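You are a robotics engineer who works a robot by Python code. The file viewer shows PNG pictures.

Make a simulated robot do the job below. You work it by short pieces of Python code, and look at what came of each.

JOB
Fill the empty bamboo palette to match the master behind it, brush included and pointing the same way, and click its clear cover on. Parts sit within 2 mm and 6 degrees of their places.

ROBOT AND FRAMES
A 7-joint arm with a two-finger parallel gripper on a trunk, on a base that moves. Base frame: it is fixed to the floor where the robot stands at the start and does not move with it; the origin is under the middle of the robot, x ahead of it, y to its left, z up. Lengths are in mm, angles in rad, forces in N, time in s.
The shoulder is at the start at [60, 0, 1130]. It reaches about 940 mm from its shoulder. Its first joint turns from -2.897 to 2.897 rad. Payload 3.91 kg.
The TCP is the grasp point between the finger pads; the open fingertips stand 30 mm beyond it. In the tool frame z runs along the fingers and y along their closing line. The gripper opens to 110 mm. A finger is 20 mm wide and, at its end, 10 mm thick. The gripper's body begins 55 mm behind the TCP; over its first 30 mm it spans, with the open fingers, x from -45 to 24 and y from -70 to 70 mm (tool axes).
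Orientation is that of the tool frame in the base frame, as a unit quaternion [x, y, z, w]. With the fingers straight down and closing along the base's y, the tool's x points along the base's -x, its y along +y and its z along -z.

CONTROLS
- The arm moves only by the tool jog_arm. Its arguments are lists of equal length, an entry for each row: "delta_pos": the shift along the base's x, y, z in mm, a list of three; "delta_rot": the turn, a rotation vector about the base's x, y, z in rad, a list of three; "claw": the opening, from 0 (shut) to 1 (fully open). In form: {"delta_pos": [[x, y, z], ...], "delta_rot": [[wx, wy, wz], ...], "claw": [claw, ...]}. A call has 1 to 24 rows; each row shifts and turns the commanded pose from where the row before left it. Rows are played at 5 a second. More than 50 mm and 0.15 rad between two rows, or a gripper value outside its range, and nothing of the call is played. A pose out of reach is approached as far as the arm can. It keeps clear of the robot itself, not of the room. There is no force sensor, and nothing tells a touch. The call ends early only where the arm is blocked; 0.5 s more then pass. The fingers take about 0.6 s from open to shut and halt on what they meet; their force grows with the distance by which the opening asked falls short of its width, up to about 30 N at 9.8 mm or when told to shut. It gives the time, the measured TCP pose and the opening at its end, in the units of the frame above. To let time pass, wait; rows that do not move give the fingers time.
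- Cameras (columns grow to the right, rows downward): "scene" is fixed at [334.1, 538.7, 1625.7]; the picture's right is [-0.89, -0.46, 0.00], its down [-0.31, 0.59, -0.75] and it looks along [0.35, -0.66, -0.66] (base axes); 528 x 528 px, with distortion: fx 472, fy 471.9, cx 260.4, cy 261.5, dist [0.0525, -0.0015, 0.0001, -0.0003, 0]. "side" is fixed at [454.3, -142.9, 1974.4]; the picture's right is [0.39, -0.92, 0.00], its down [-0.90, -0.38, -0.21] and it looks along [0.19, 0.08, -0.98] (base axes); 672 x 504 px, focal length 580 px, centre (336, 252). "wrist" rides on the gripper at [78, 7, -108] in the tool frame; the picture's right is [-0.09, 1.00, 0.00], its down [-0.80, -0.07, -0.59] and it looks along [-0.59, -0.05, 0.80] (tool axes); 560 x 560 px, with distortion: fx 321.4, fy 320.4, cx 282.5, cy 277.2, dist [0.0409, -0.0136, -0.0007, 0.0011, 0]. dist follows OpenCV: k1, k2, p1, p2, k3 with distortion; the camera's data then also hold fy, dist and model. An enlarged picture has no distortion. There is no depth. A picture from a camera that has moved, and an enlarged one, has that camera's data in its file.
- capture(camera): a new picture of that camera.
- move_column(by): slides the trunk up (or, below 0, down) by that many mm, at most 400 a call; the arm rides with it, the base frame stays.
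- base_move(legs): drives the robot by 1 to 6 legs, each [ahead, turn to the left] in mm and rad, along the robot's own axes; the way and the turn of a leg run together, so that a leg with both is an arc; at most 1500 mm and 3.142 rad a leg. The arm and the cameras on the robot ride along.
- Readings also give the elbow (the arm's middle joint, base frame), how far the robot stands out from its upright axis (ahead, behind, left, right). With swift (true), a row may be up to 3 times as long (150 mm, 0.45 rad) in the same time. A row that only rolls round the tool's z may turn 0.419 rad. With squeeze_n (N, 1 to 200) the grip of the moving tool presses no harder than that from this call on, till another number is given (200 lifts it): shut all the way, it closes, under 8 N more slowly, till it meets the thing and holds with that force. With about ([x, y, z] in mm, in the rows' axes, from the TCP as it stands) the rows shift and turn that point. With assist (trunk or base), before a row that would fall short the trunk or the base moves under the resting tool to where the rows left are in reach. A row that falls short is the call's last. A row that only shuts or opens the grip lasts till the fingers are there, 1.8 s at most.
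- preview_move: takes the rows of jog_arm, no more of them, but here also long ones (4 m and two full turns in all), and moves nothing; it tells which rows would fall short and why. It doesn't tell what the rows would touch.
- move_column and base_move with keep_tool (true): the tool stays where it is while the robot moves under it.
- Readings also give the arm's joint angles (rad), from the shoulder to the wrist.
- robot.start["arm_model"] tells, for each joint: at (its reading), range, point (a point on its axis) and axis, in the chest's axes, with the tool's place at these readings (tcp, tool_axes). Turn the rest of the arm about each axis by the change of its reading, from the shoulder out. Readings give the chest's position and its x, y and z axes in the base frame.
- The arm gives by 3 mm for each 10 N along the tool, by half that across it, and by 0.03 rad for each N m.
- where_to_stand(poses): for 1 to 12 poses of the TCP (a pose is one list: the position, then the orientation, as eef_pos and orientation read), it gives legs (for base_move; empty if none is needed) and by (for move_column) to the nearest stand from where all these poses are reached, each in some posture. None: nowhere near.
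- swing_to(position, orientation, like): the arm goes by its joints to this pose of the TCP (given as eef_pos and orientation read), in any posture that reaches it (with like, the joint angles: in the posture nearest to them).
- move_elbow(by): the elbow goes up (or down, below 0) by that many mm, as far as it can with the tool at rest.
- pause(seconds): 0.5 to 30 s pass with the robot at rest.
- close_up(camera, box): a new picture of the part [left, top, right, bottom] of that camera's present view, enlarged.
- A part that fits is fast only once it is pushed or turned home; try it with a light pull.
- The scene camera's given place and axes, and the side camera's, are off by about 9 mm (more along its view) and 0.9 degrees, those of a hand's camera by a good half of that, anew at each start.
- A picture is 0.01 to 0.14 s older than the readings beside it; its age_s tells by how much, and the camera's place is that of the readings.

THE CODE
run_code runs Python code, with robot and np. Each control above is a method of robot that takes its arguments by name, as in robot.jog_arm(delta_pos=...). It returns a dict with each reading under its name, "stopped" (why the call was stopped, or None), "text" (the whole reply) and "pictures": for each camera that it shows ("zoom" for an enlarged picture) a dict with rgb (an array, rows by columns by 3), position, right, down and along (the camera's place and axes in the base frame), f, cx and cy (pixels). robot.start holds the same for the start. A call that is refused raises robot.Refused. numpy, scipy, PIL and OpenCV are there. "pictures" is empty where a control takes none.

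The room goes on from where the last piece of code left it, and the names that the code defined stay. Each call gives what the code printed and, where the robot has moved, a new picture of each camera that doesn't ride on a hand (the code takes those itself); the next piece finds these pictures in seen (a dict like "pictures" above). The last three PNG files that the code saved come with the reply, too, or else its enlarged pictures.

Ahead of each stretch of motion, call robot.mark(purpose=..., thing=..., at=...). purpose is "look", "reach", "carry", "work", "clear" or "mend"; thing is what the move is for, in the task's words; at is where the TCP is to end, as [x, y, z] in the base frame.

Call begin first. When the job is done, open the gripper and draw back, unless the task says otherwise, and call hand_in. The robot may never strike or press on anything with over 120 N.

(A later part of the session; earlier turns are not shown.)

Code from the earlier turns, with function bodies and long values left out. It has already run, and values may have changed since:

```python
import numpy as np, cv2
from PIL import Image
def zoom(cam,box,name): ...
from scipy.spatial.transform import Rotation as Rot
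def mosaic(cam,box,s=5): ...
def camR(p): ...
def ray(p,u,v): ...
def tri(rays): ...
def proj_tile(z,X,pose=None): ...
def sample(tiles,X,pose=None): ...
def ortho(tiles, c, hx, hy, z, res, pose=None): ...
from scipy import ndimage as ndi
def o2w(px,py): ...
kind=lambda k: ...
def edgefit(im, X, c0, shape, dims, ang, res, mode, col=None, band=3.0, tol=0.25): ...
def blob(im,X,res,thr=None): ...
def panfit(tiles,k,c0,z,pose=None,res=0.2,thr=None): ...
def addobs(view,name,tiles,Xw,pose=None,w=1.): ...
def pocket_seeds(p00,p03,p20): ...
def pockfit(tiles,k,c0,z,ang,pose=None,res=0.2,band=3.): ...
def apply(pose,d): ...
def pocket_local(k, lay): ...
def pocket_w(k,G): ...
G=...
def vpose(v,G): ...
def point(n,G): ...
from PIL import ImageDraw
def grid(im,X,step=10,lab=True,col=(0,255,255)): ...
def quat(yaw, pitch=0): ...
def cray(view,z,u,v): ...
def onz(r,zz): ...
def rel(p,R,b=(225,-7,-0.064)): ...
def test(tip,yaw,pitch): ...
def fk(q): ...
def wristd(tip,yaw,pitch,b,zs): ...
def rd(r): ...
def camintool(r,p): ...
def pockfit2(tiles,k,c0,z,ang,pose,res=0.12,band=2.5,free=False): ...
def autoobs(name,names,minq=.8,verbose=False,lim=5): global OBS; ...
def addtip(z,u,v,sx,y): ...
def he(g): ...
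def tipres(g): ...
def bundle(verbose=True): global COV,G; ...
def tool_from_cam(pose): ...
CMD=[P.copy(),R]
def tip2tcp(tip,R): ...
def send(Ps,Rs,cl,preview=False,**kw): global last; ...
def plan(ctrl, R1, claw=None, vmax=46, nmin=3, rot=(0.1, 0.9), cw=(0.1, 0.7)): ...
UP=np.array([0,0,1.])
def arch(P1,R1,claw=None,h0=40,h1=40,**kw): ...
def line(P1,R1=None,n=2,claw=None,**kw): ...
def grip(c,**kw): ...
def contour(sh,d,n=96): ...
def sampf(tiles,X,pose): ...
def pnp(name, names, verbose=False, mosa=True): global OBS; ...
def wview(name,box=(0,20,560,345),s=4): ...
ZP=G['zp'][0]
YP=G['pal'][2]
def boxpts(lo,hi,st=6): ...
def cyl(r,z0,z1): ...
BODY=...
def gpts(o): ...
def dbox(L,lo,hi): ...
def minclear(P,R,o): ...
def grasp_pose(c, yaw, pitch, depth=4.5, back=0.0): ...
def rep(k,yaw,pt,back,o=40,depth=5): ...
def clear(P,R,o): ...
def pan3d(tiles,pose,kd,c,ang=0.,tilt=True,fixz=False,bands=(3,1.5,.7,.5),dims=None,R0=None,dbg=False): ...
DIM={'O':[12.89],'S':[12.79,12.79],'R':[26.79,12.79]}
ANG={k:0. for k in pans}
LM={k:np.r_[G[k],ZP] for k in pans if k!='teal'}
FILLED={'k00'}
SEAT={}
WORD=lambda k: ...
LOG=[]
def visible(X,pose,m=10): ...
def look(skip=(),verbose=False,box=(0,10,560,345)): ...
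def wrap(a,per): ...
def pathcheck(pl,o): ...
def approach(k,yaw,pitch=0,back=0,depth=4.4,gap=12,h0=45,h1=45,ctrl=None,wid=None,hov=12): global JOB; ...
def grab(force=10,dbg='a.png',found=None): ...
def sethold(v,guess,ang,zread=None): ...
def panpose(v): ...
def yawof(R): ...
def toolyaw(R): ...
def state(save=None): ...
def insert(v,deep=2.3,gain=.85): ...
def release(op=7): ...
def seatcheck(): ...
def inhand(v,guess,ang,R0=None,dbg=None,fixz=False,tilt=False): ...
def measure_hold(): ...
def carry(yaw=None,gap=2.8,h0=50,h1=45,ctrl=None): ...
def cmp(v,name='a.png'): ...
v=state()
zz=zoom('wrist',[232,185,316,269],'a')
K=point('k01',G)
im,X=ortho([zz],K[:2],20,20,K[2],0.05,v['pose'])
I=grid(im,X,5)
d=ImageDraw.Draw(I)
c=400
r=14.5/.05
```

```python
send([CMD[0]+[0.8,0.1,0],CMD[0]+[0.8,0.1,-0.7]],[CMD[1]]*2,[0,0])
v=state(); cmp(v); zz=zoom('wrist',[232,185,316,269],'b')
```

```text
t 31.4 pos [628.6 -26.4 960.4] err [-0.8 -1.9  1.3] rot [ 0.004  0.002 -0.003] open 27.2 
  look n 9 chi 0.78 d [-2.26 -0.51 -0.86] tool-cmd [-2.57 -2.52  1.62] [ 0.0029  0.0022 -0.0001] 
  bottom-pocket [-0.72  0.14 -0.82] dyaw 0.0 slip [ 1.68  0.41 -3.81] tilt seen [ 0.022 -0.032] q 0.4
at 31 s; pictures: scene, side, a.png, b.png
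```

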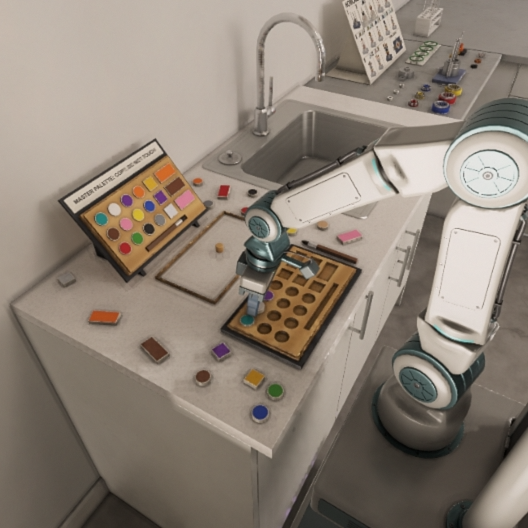

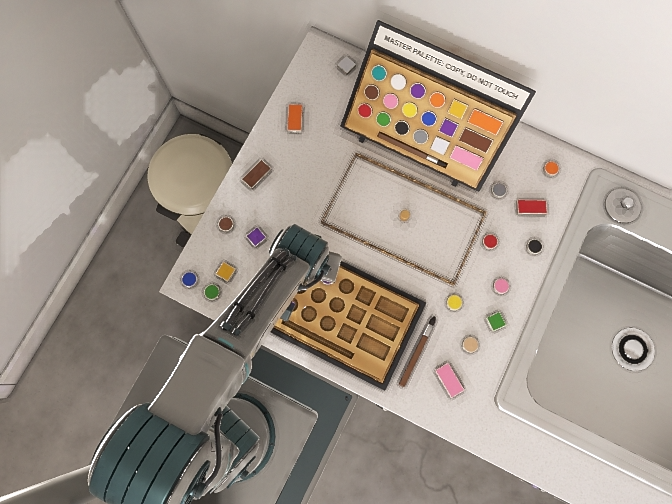

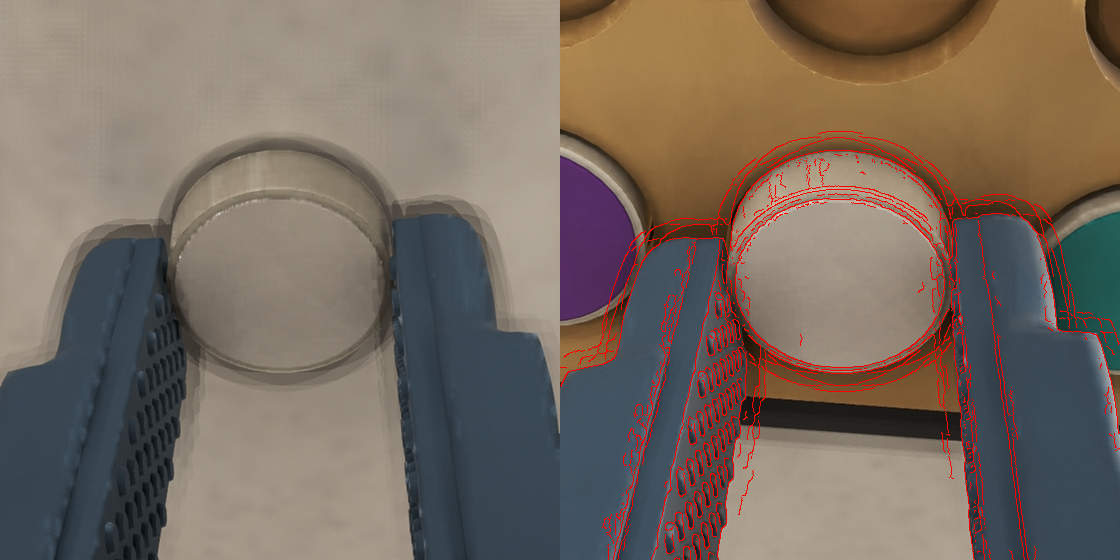

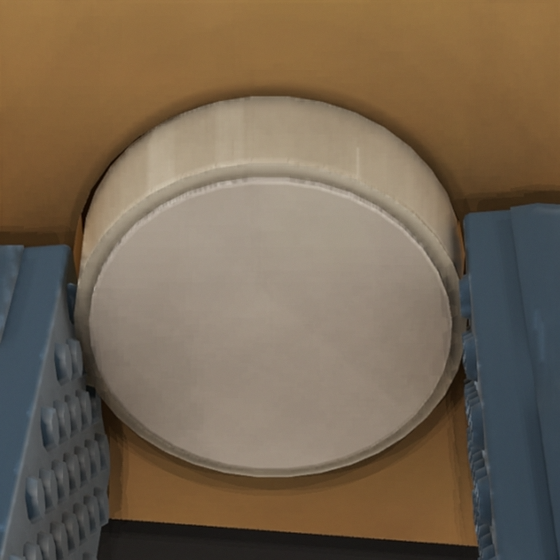

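```python
robot.mark(purpose='mend',thing='white round pan',at=CMD[0].round(1).tolist())
send(*line(CMD[0]+[0,0,1.7],n=1))
v=state(); cmp(v); zz=zoom('wrist',[232,185,316,269],'b')
```

```text
t 31.8 pos [628.7 -26.4 960.5] err [-0.7 -1.9 -0.3] rot [ 0.004  0.002 -0.003] open 27.4 
  look n 9 chi 0.8 d [-2.27 -0.56 -0.9 ] tool-cmd [-2.52 -2.53 -0.08] [ 0.0029  0.0032 -0.    ] 
  bottom-pocket [-0.72  0.13 -0.82] dyaw 0.0 slip [ 1.7   0.41 -3.84] tilt seen [ 0.019 -0.031] q 0.45
at 32 s; pictures: scene, side, a.png, b.png
```

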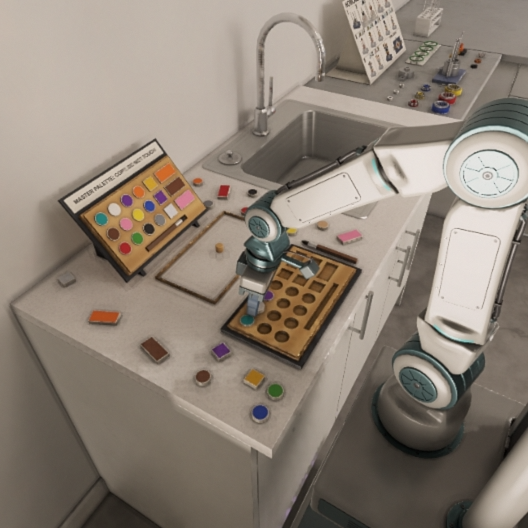

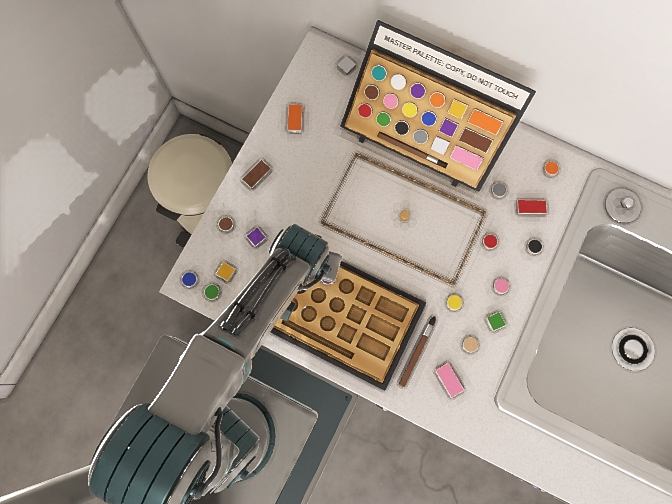

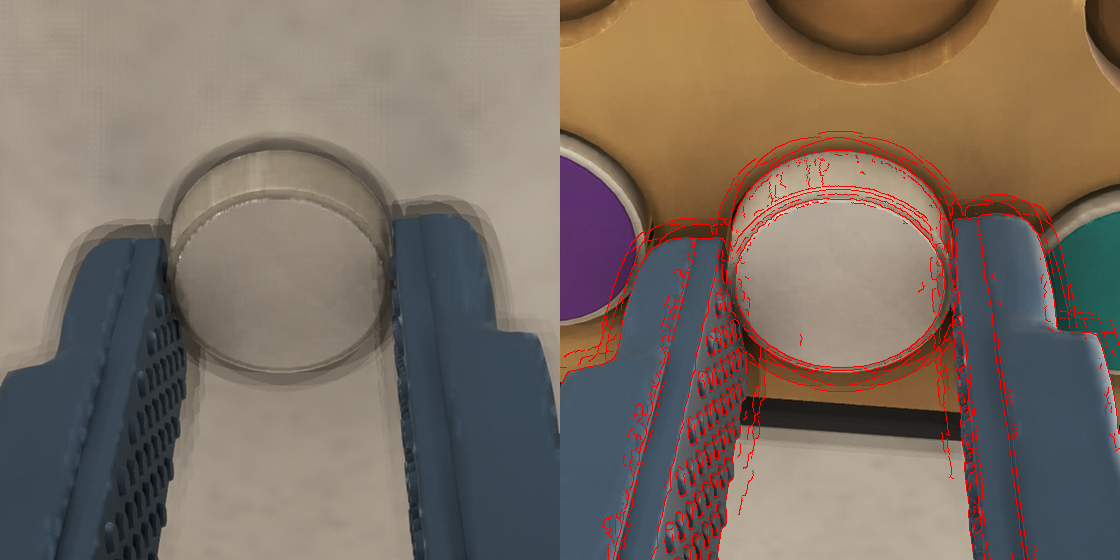

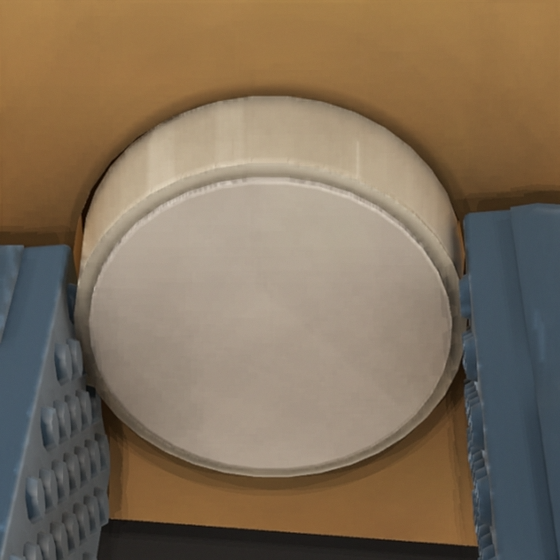

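```python
a=JOB['v0']['z']['rgb']; b=v['z']['rgb']
Image.fromarray(np.hstack([a[135:385,250:280],b[135:385,280:310],a[135:385,310:340]])).resize((360,1000),Image.BICUBIC).save('a.png')
for im in (a,b):
    pr=im[140:385,272:288].astype(float).mean(1); g=np.linalg.norm(np.gradient(ndi.gaussian_filter1d(pr,0.8,axis=0),axis=0),axis=1)
    print([(i+140,round(g[i],1)) for i in range(1,len(g)-1) if g[i]>g[i-1] and g[i]>g[i+1] and g[i]>3])
for l in LOG: print(l[0],l[1].round(1),l[2].round(2),l[3])
```

```text
[(142, np.float64(5.8)), (150, np.float64(20.2)), (154, np.float64(5.8)), (186, np.float64(10.2)), (189, np.float64(18.2)), (194, np.float64(9.5)), (199, np.float64(23.2)), (367, np.float64(13.4)), (370, np.float64(13.5)), (373, np.float64(19.9))]
[(142, np.float64(7.0)), (147, np.float64(5.8)), (151, np.float64(30.8)), (160, np.float64(5.1)), (187, np.float64(5.7)), (190, np.float64(9.3)), (194, np.float64(10.4)), (198, np.float64(23.7)), (202, np.float64(12.8)), (366, np.float64(20.5)), (369, np.float64(11.4)), (372, np.float64(49.9))]
12.6 [628.6  11.7 957.7] [-0.58 -0.33  1.2 ] 9
14.9 [875.1  51.3 955.6] [-1.09 -0.55 -2.1 ] 1
17.0 [876.1  52.  945. ] [-1.83 -1.23  0.22] 1
17.0 [876.1  52.  945. ] [-1.83 -1.23  0.22] 1
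19.3 [625.  -64.9 964.7] [-3.01 -0.94 -0.4 ] 12
20.2 [627.6 -64.1 960. ] [-1.97 -0.96 -0.87] 11
20.7 [627.6 -64.1 960. ] [-1.87 -0.88 -0.91] 11
24.0 [994.9 134.3 955.8] [ 0.52 -0.87 -1.36] 0
26.2 [995.6 136.8 944.8] [-0.45 -1.15 -0.89] 0
29.4 [628.5 -26.3 964.3] [-0.45 -2.17  0.05] 10
30.1 [628.  -25.  959.8] [-1.16 -2.41  2.31] 10
30.6 [628.6 -24.6 959.8] [-1.87 -2.63  1.08] 9
31.4 [629.4 -24.5 959.1] [-2.57 -2.52  1.62] 9
31.8 [629.4 -24.5 960.8] [-2.52 -2.53 -0.08] 9
at 32 s; pictures: a.png
```

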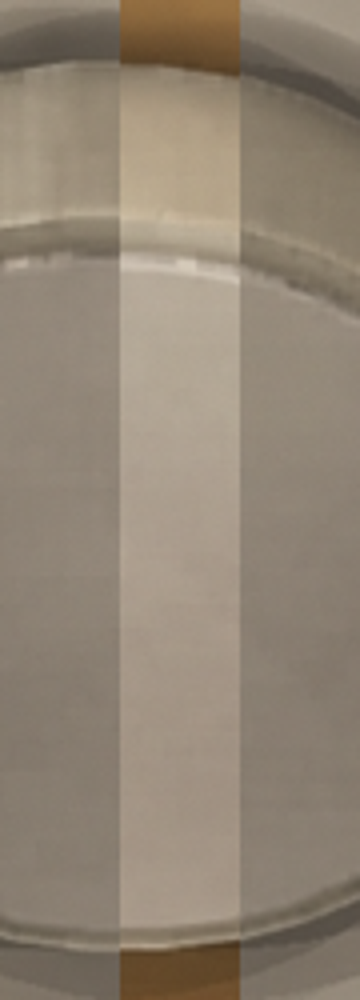

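```python
t=CMD[0]+[0.8,0,0.3]
send([t,t,t-UP*1.5,t-UP*3.0],[CMD[1]]*4,[0]*4)
v=state(); cmp(v); zz=zoom('wrist',[232,185,316,269],'b')
```

```text
t 32.9 pos [628.3 -26.1 960.4] err [-1.9 -1.6  2.3] rot [ 0.002 -0.003 -0.001] open 27.4 
  look n 9 chi 0.72 d [-0.59 -1.29 -0.59] tool-cmd [-2.51 -2.34  2.9 ] [ 0.0049 -0.001  -0.001 ] 
  bottom-pocket [ 0.24  0.38 -0.55] dyaw 0.0 slip [ 1.97  0.19 -4.22] tilt seen [ 0.025 -0.041] q 0.49
at 33 s; pictures: scene, side, a.png, b.png
```

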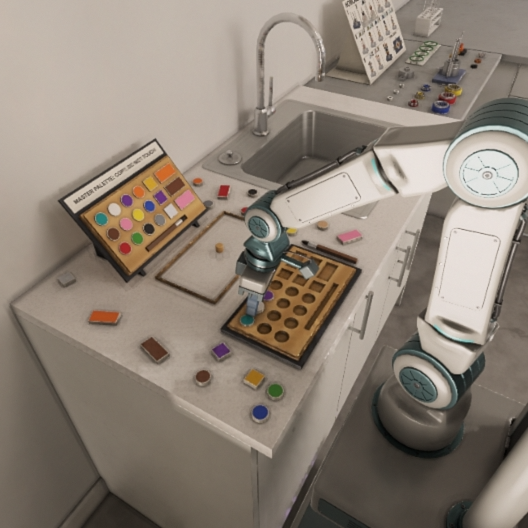

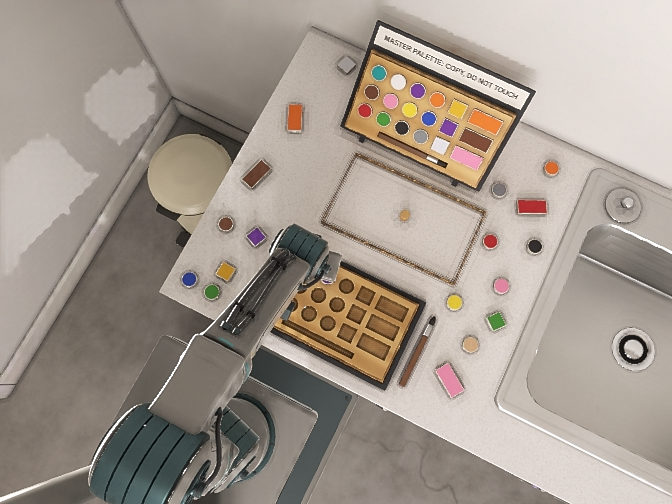

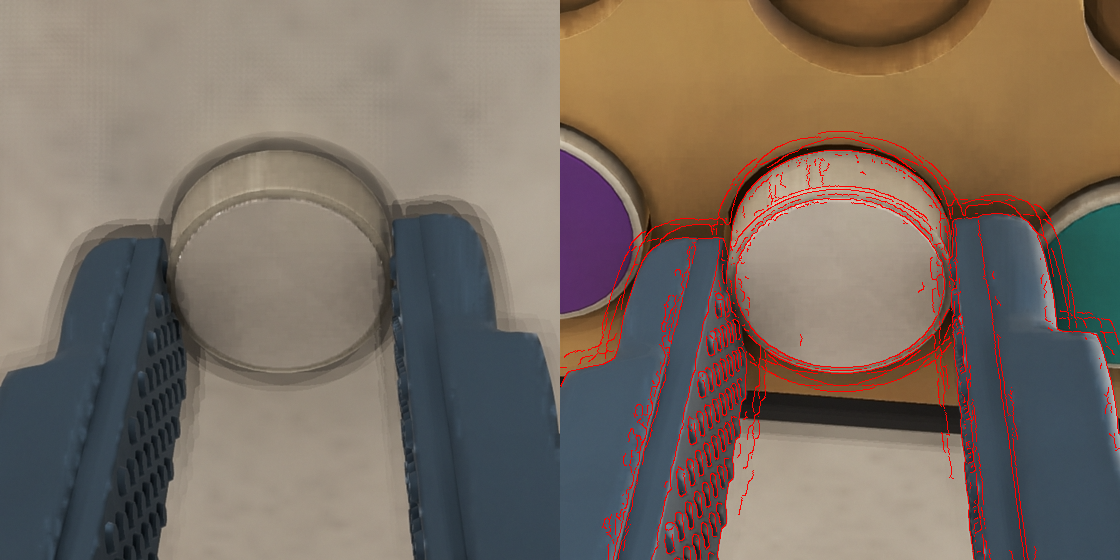

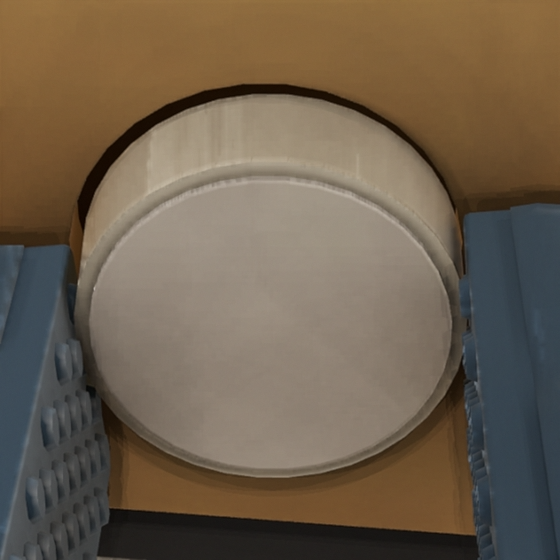

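```python
robot.mark(purpose='clear',thing='white round pan',at=(CMD[0]+UP*2).round(1).tolist())
t=CMD[0]+UP*2.0
send([t,t,t],[CMD[1]]*3,[0,34/110,34/110])
ok=seatcheck()
zoom('scene',[225,280,285,340],'b')
```

```text
t 33.9 pos [627.6 -26.3 961.5] err [-2.6 -1.8  1.4] rot [-0.001  0.007  0.003] open 32.3 
  look n 10 chi 1.04 d [-0.16 -0.51 -0.52] tool-cmd [-2.55 -1.6   1.62] [0.0007 0.0041 0.0045] 
  seat white [-0.7  -0.23  3.68] tilt [ 0.038 -0.033] at 2.6: [-0.09 -0.23  2.8 ] dyaw 0.0 q 0.62
  NOT SEATED
at 34 s; pictures: scene, side, c.png, b.png
```

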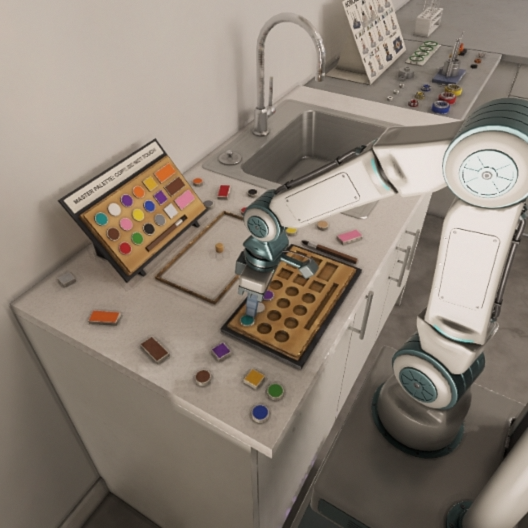

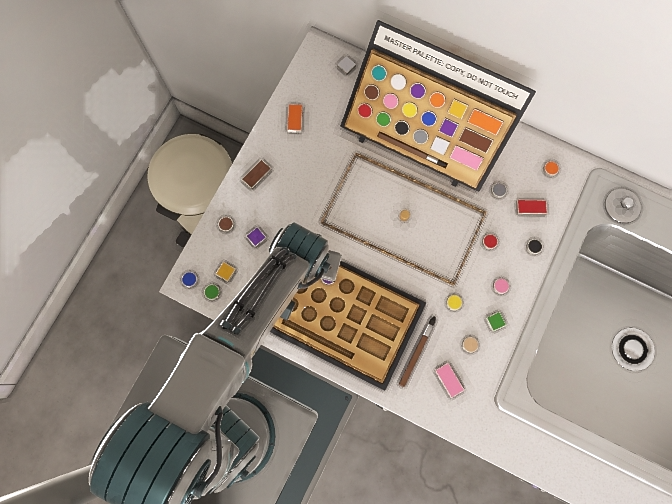

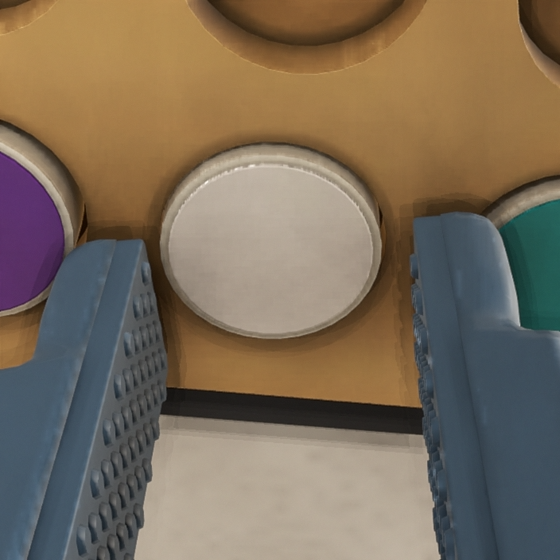

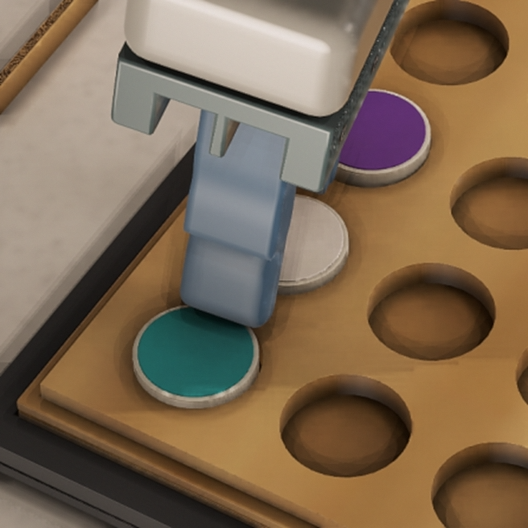

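```python
FILLED.add('k01'); SEAT['white']=np.array([-.09,-.23,2.8]); LM['white']=point('k01',G)+SEAT['white']
zz=zoom('side',[325,45,367,85],'a')
T3=[zoom('side',[300,30,412,114],'t')]; T4=[zoom('scene',[25,235,113,323],'t')]
im,X=ortho(T3,G['whiteS'],25,25,ZP,0.08,vpose('side',G)); grid(im,X,5).save('a.png')
im,X=ortho(T4,G['whiteS'],25,25,ZP,0.08,vpose('scene',G)); grid(im,X,5).save('b.png')
for y in (-20,-25,-30,-35):
    for pt in (30,35,40): rep('whiteS',y,pt,1,42)
```

```text
whiteS -20 30 ('body', 0.5, 'fing', 24.8) reach 677
whiteS -20 35 ('body', 2.1, 'fing', 25.7) reach 660
whiteS -20 40 ('body', 3.5, 'fing', 26.8) reach 644
whiteS -25 30 ('body', 3.0, 'fing', 22.7) reach 682
whiteS -25 35 ('body', 5.0, 'fing', 23.6) reach 666
whiteS -25 40 ('body', 6.6, 'fing', 24.6) reach 651
whiteS -30 30 ('body', 5.4, 'fing', 20.8) reach 688
whiteS -30 35 ('body', 7.7, 'fing', 21.7) reach 673
whiteS -30 40 ('body', 11.0, 'fing', 22.7) reach 659
whiteS -35 30 ('body', 8.1, 'fing', 19.2) reach 695
whiteS -35 35 ('body', 11.8, 'fing', 20.0) reach 681
whiteS -35 40 ('body', 15.7, 'fing', 20.9) reach 668
at 34 s; pictures: t.png, a.png, b.png
```

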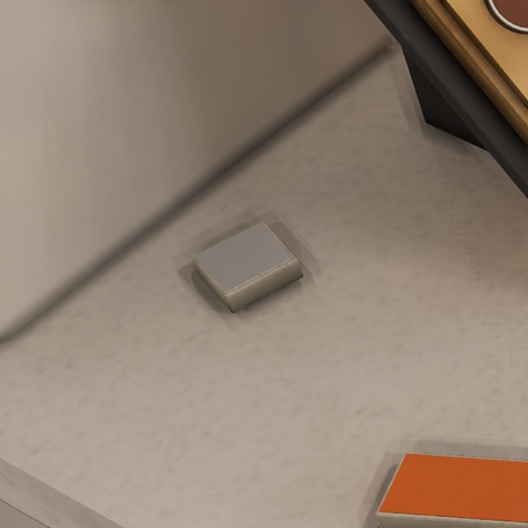

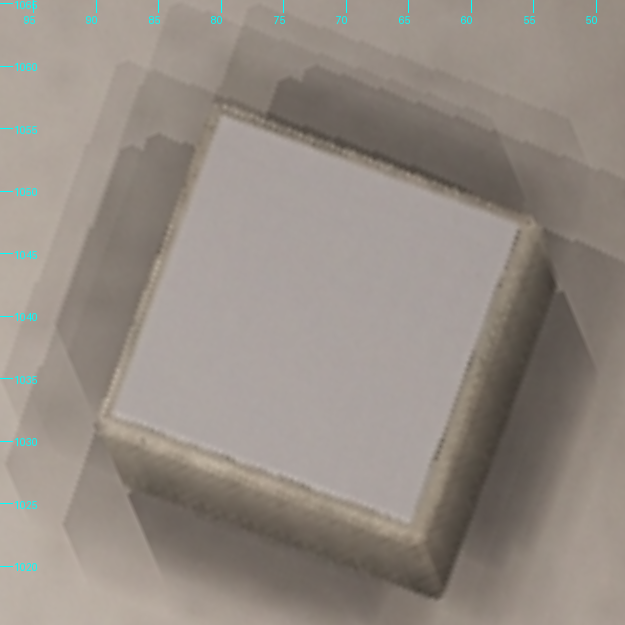

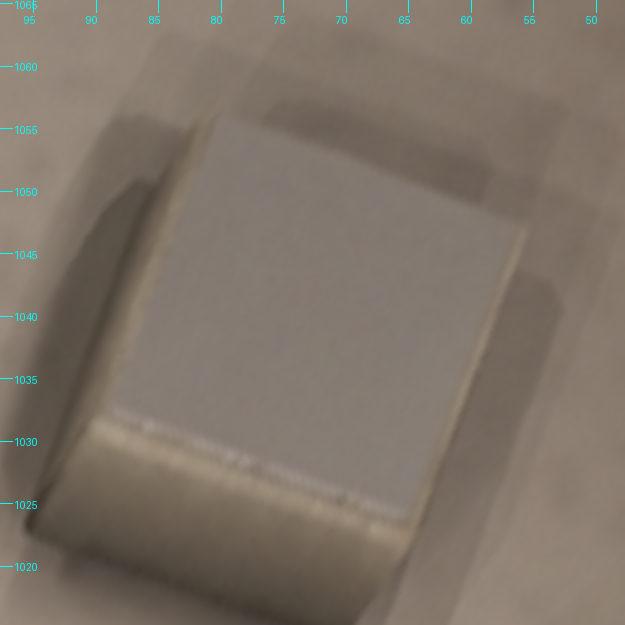

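```python
LM['whiteS']=np.array([1039.9,72.4,ZP]); ANG['whiteS']=np.radians(70)
def lowest(pl): return min((P+R.apply(np.r_[BODY['cam'],BODY['body']]))[:,2].min() for P,R in zip(pl[0],pl[1]))
P1,R1=grasp_pose(LM['whiteS'],np.radians(-33),np.radians(38),6,1)
print(minclear(P1,R1,43),minclear(P1+UP*10,R1,43),lowest(([P1],[R1])))
ctrl=[CMD[0]+UP*110,P1+[-190,110,110],P1+[-50,35,45]]
pl=plan(ctrl+[P1+UP*10],R1,43/110,rot=(.1,.85)); print(len(pl[0]),lowest(pl),[minclear(P,R,43) for P,R in zip(pl[0],pl[1])][-7:])
approach('whiteS',-33,pitch=38,back=1,depth=6,gap=15,ctrl=ctrl,hov=10)
v=look(skip=['whiteS'],verbose=True)
p,q=pan3d([v['z']],v['pose'],'S',LM['whiteS'],ANG['whiteS'],tilt=False,fixz=True,dims=DIM['S'],dbg='a.png',bands=(2.5,1.2,.7,.5)); print(p-np.r_[LM['whiteS'],ANG['whiteS'],0,0,0],q)
Image.fromarray(v['raw']['rgb']).save('b.png')
zoom('side',[270,0,420,112],'c')
```

```text
('body', 12.0, 'fing', 21.4) ('body', 11.9, 'fing', 21.4) 946.255879405976
13 956.255879405976 [('fing', 91.3, 'fing', 232.9), ('fing', 67.4, 'fing', 186.7), ('fing', 50.6, 'fing', 140.4), ('fing', 41.3, 'fing', 95.3), ('fing', 36.1, 'fing', 54.3), ('body', 17.5, 'fing', 30.1), ('body', 11.9, 'fing', 21.4)]
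approach whiteS 13 rows, clear (11.9, 21.4) every row is in reach
  t 36.9 pos [1030.4   78.2  951.7] err [ 0.4 -0.6  0.1] rot [0.002 0.004 0.006] open 43.0 
  look n 0 chi -1 d [0. 0. 0.] tool-cmd [-1.29 -0.02 -0.19] [0.0033 0.0031 0.006 ] []
[ 0.91162203 -0.47607164  0.00002996 -0.00246794 -0.00000269 -0.00014861  0.06996982] 0.8125
at 37 s; pictures: scene, side, a.png, b.png, c.png
```

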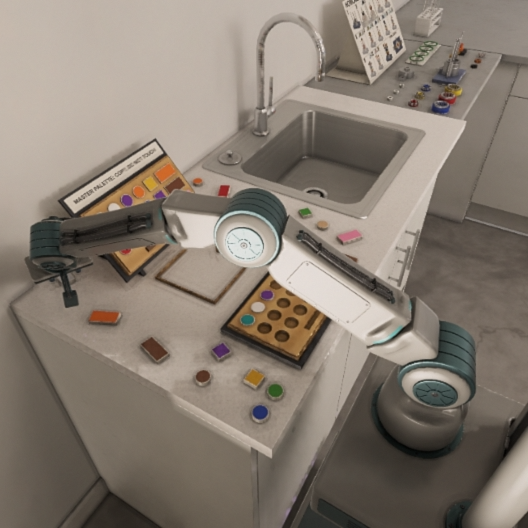

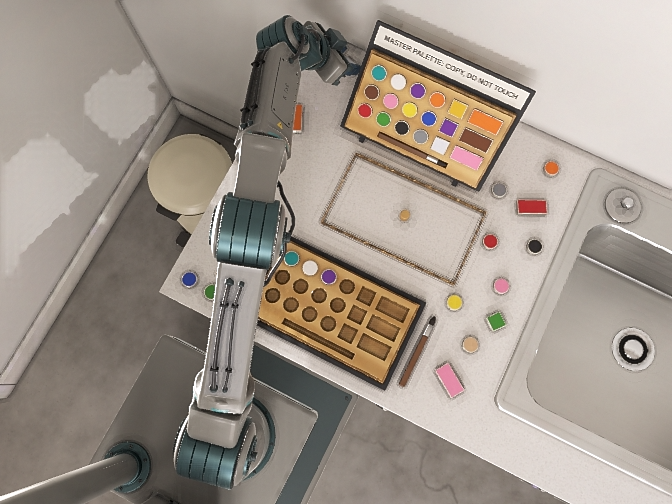

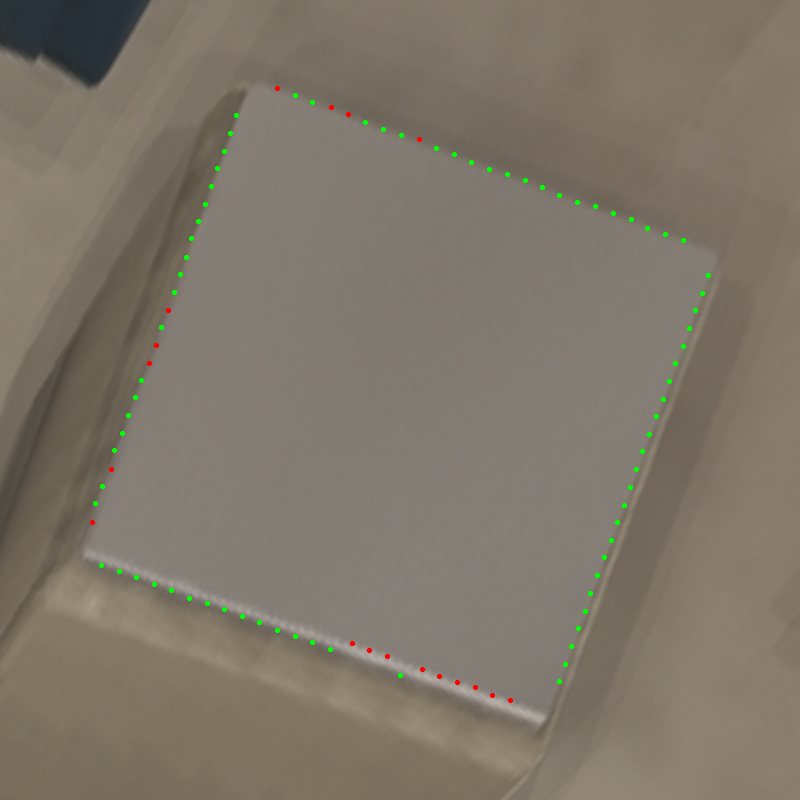

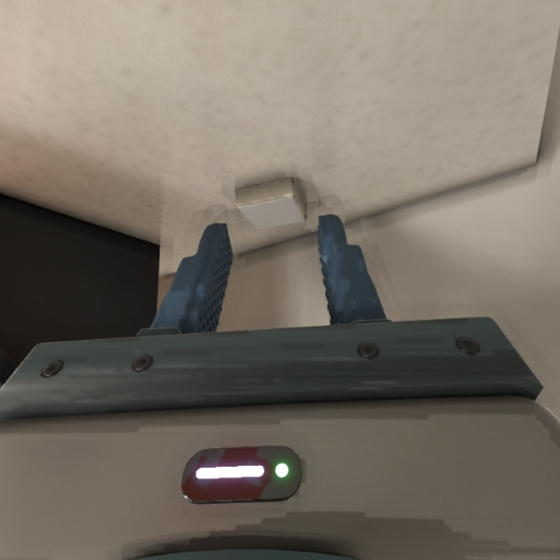

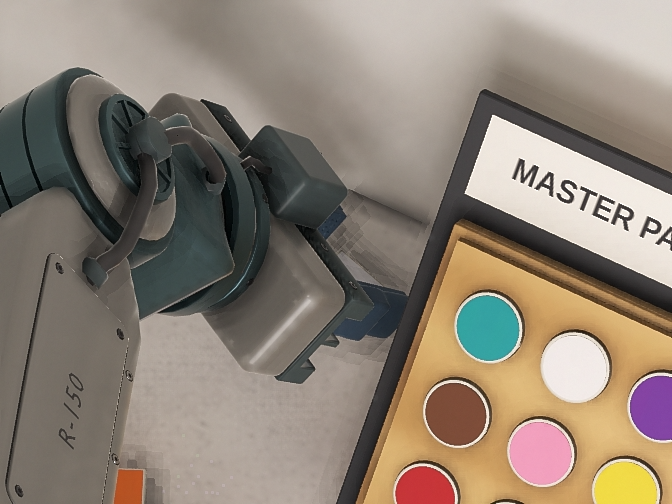

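```python
c=(p[:3]+LM['whiteS'])/2; JOB['c0']=c
P1,R1=grasp_pose(c,JOB['yaw'],JOB['pitch'],5.8,1)
send(*line(P1-(v['P']-CMD[0])*.5,n=2))
grip(0,squeeze_n=12)
v=look(skip=['whiteS'])
Image.fromarray(v['z']['rgb']).save('b.png')
p,q=pan3d([v['z']],v['pose'],'S',c,np.radians(58),tilt=False,fixz=True,dims=DIM['S'],dbg='a.png',bands=(3,2,1.2,.7,.5)); print(p,np.degrees(p[3]),q)
zz=zoom('side',[300,30,412,114],'c')
```

```text
t 37.8 pos [1030.5   76.9  942. ] err [-0.6 -1.7  0.1] rot [0.002 0.005 0.008] open 43.0 
  t 38.9 pos [1030.6   77.9  941.3] err [-0.5 -0.7 -0.6] rot [ 0.001  0.004 -0.001] open 27.3 
  look n 0 chi -1 d [0. 0. 0.] tool-cmd [-1.9  -0.96  0.1 ] [0.0001 0.0036 0.0007] 
[1039.86580109   69.93344902  917.96805455    0.9761541     0.00005123    0.0000412    -0.14276344] 55.92951027441807 0.6354166666666666
at 39 s; pictures: scene, side, b.png, a.png, c.png
```

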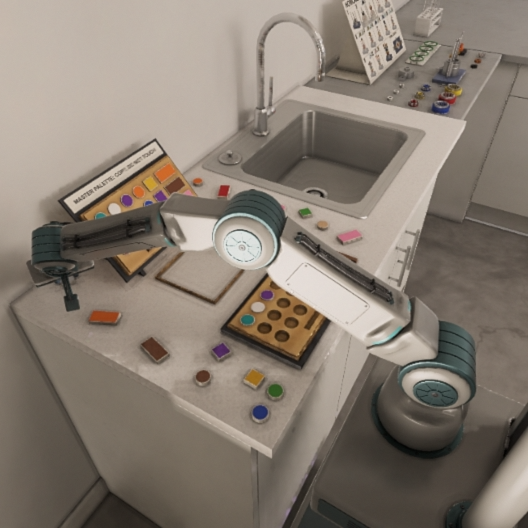

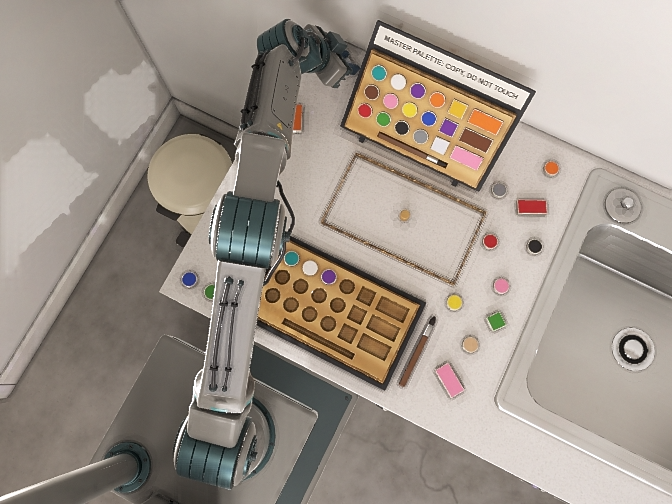

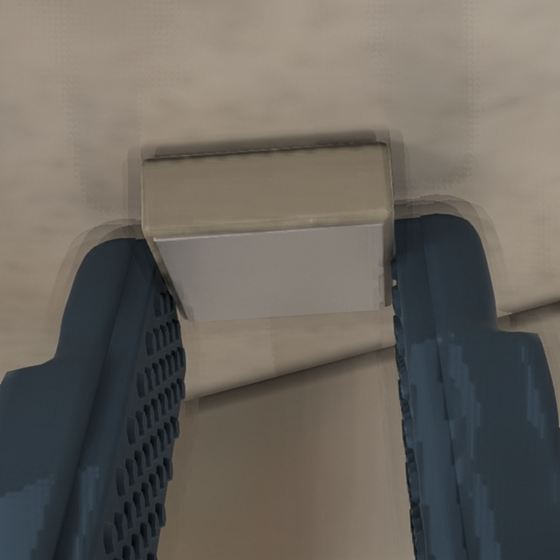

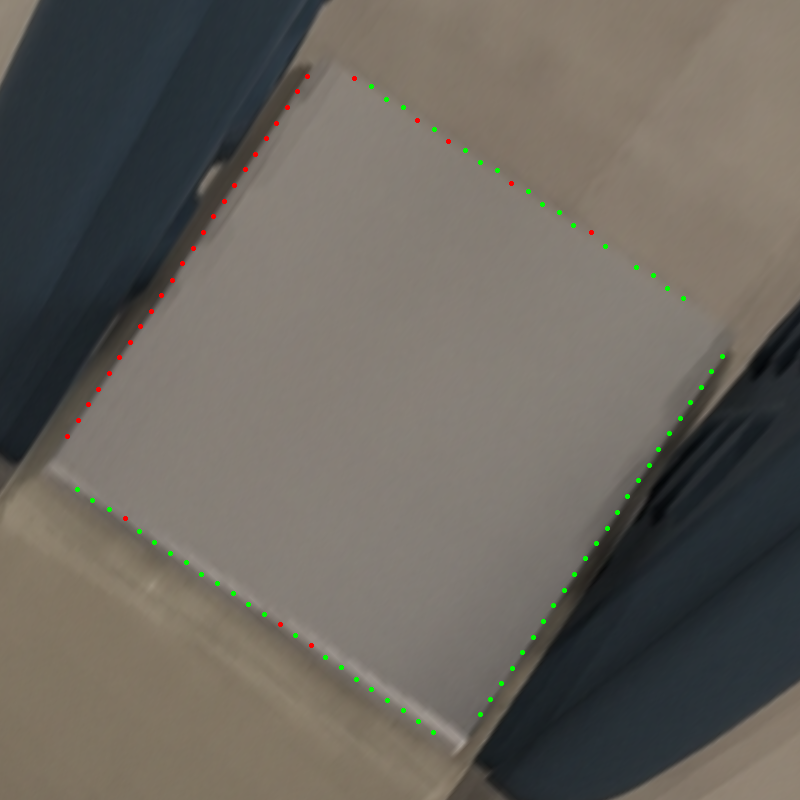

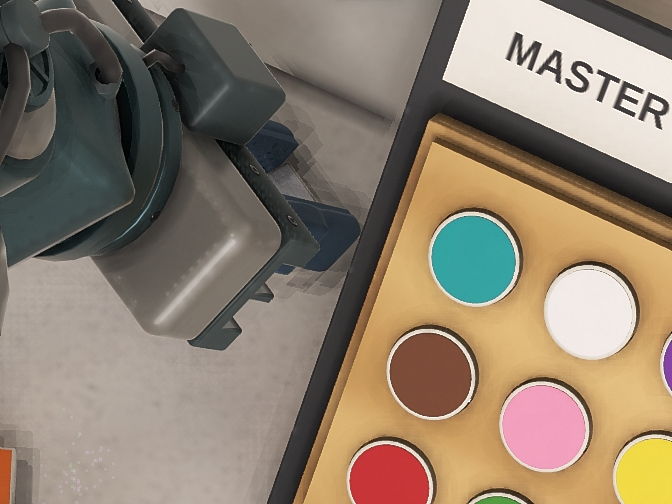

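```python
C=v['pose'][0]; ray_=(p[:3]-C)/np.linalg.norm(p[:3]-C); X=p[:3]-0.7*ray_
JOB['hold']=v['R'].inv().apply(X-v['P']); print(JOB['hold']); JOB['hold'][1]=-0.1
JOB['hR']=v['R'].inv()*Rot.from_euler('z',toolyaw(v['R'])+np.pi/2-0.005); JOB['v0']=v; JOB['size0']=JOB['hold'].copy(); LM.pop('whiteS')
BIAS=np.array([1.5,1.2,0])
carry(-93.6,gap=3.5,ctrl=[CMD[0]+[-45,32,55],CMD[0]+[-200,90,110]],h1=70)
v=state(); cmp(v)
Image.fromarray(v['raw']['rgb']).save('b.png')
zs2=zoom('side',[300,295,412,379],'c')
```

```text
[ 4.66248133 -0.56101887 26.42882165]
carry whiteS 18 rows, yaw -93.3 clear (15.7, 30.9) every row is in reach
  t 42.8 pos [ 545.1 -125.6  961.6] err [-1.4 -2.2 -1.4] rot [ 0.001 -0.003 -0.002] open 27.3 
  look n 1 chi 0.38 d [ 0.4  -0.14  0.09] tool-cmd [ 0.01 -0.93 -0.9 ] [ 0.0023 -0.0033  0.0003] 
  bottom-pocket [1.63 0.35 2.57] dyaw -0.008 slip [-0.59 -0.5   1.07] tilt seen [ 0.013 -0.004] q 0.66
at 43 s; pictures: scene, side, a.png, b.png, c.png
```

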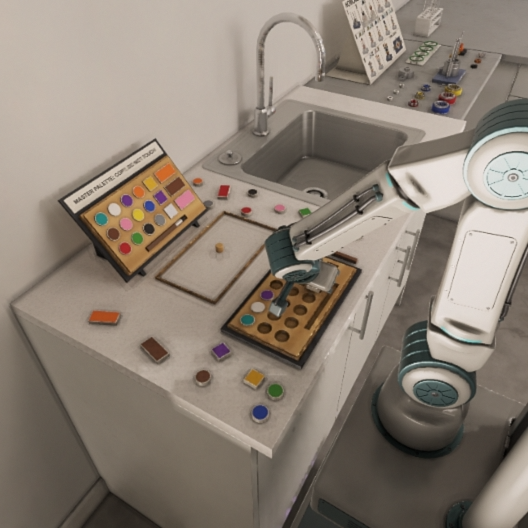

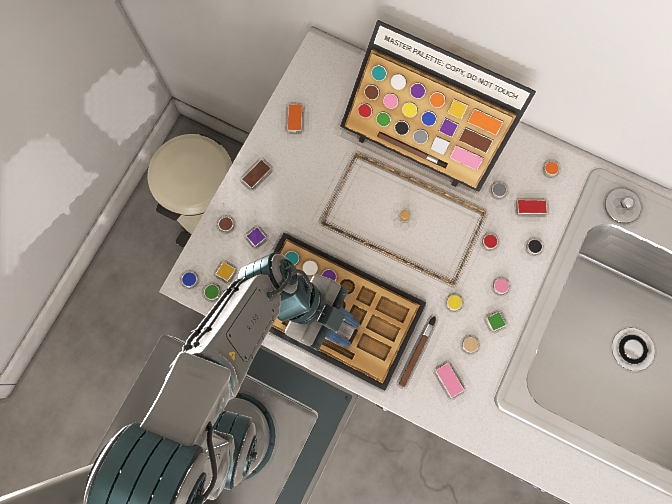

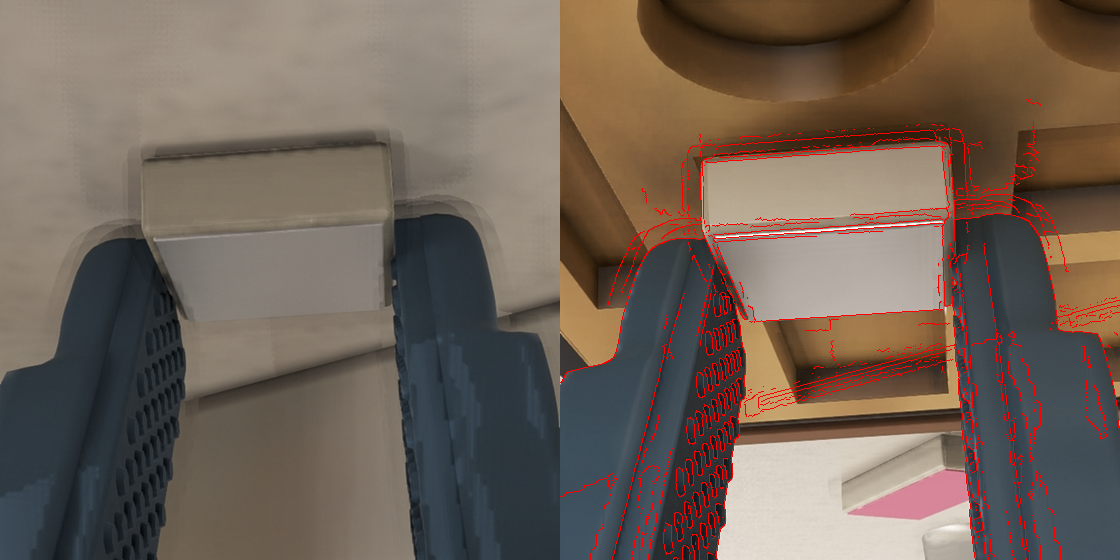

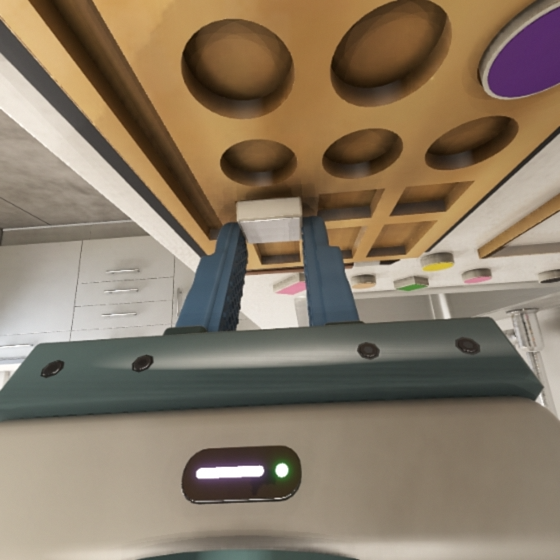

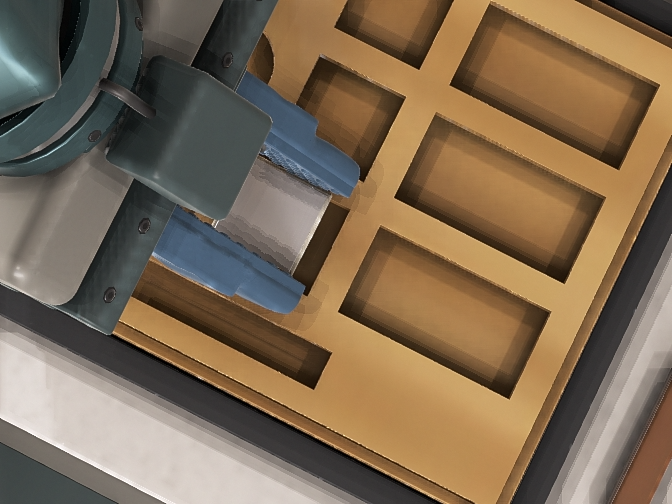

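```python
K=point('k24',G)
def drawsq(I,X,res,c,h,a,col=(255,0,0)):
    d=ImageDraw.Draw(I); e1=np.array([np.cos(a),np.sin(a)]); e2=np.array([-e1[1],e1[0]]); h=np.broadcast_to(h,2)
    q=[c[:2]+e1*h[0]*i+e2*h[1]*j for i,j in((1,1),(1,-1),(-1,-1),(-1,1),(1,1))]
    d.line([((X[0,0,1]-p_[1])/res,(X[0,0,0]-p_[0])/res) for p_ in q],fill=col)
im,X=ortho([zs2],K[:2],35,40,K[2]+12,0.08,vpose('side',G)); I=grid(im,X,5); drawsq(I,X,.08,K,14,YP); I.save('a.png')
im,X=ortho([zs2],K[:2],35,40,K[2],0.08,vpose('side',G)); I=grid(im,X,5); drawsq(I,X,.08,K,14.5,YP); I.save('b.png')
im,X=ortho(v['T'],K[:2]+[30,20],70,80,K[2],0.16,v['pose']); I=grid(im,X,10); d=ImageDraw.Draw(I)
for k in ('k24','k14','k04'): drawsq(I,X,.16,point(k,G),14.5,YP)
for k in ('k22','k23','k12','k13','k03'):
    c=point(k,G); r=14.5/.16; cc,rr=(X[0,0,1]-c[1])/.16,(X[0,0,0]-c[0])/.16; d.ellipse([cc-r,rr-r,cc+r,rr+r],outline=(255,0,0))
I.save('c.png'); print(v['X'],K)
```

```text
[ 545.75094261 -136.78736403  938.34238433] [ 544.15680386 -137.11228108  926.27554569]
at 43 s; pictures: a.png, b.png, c.png
```

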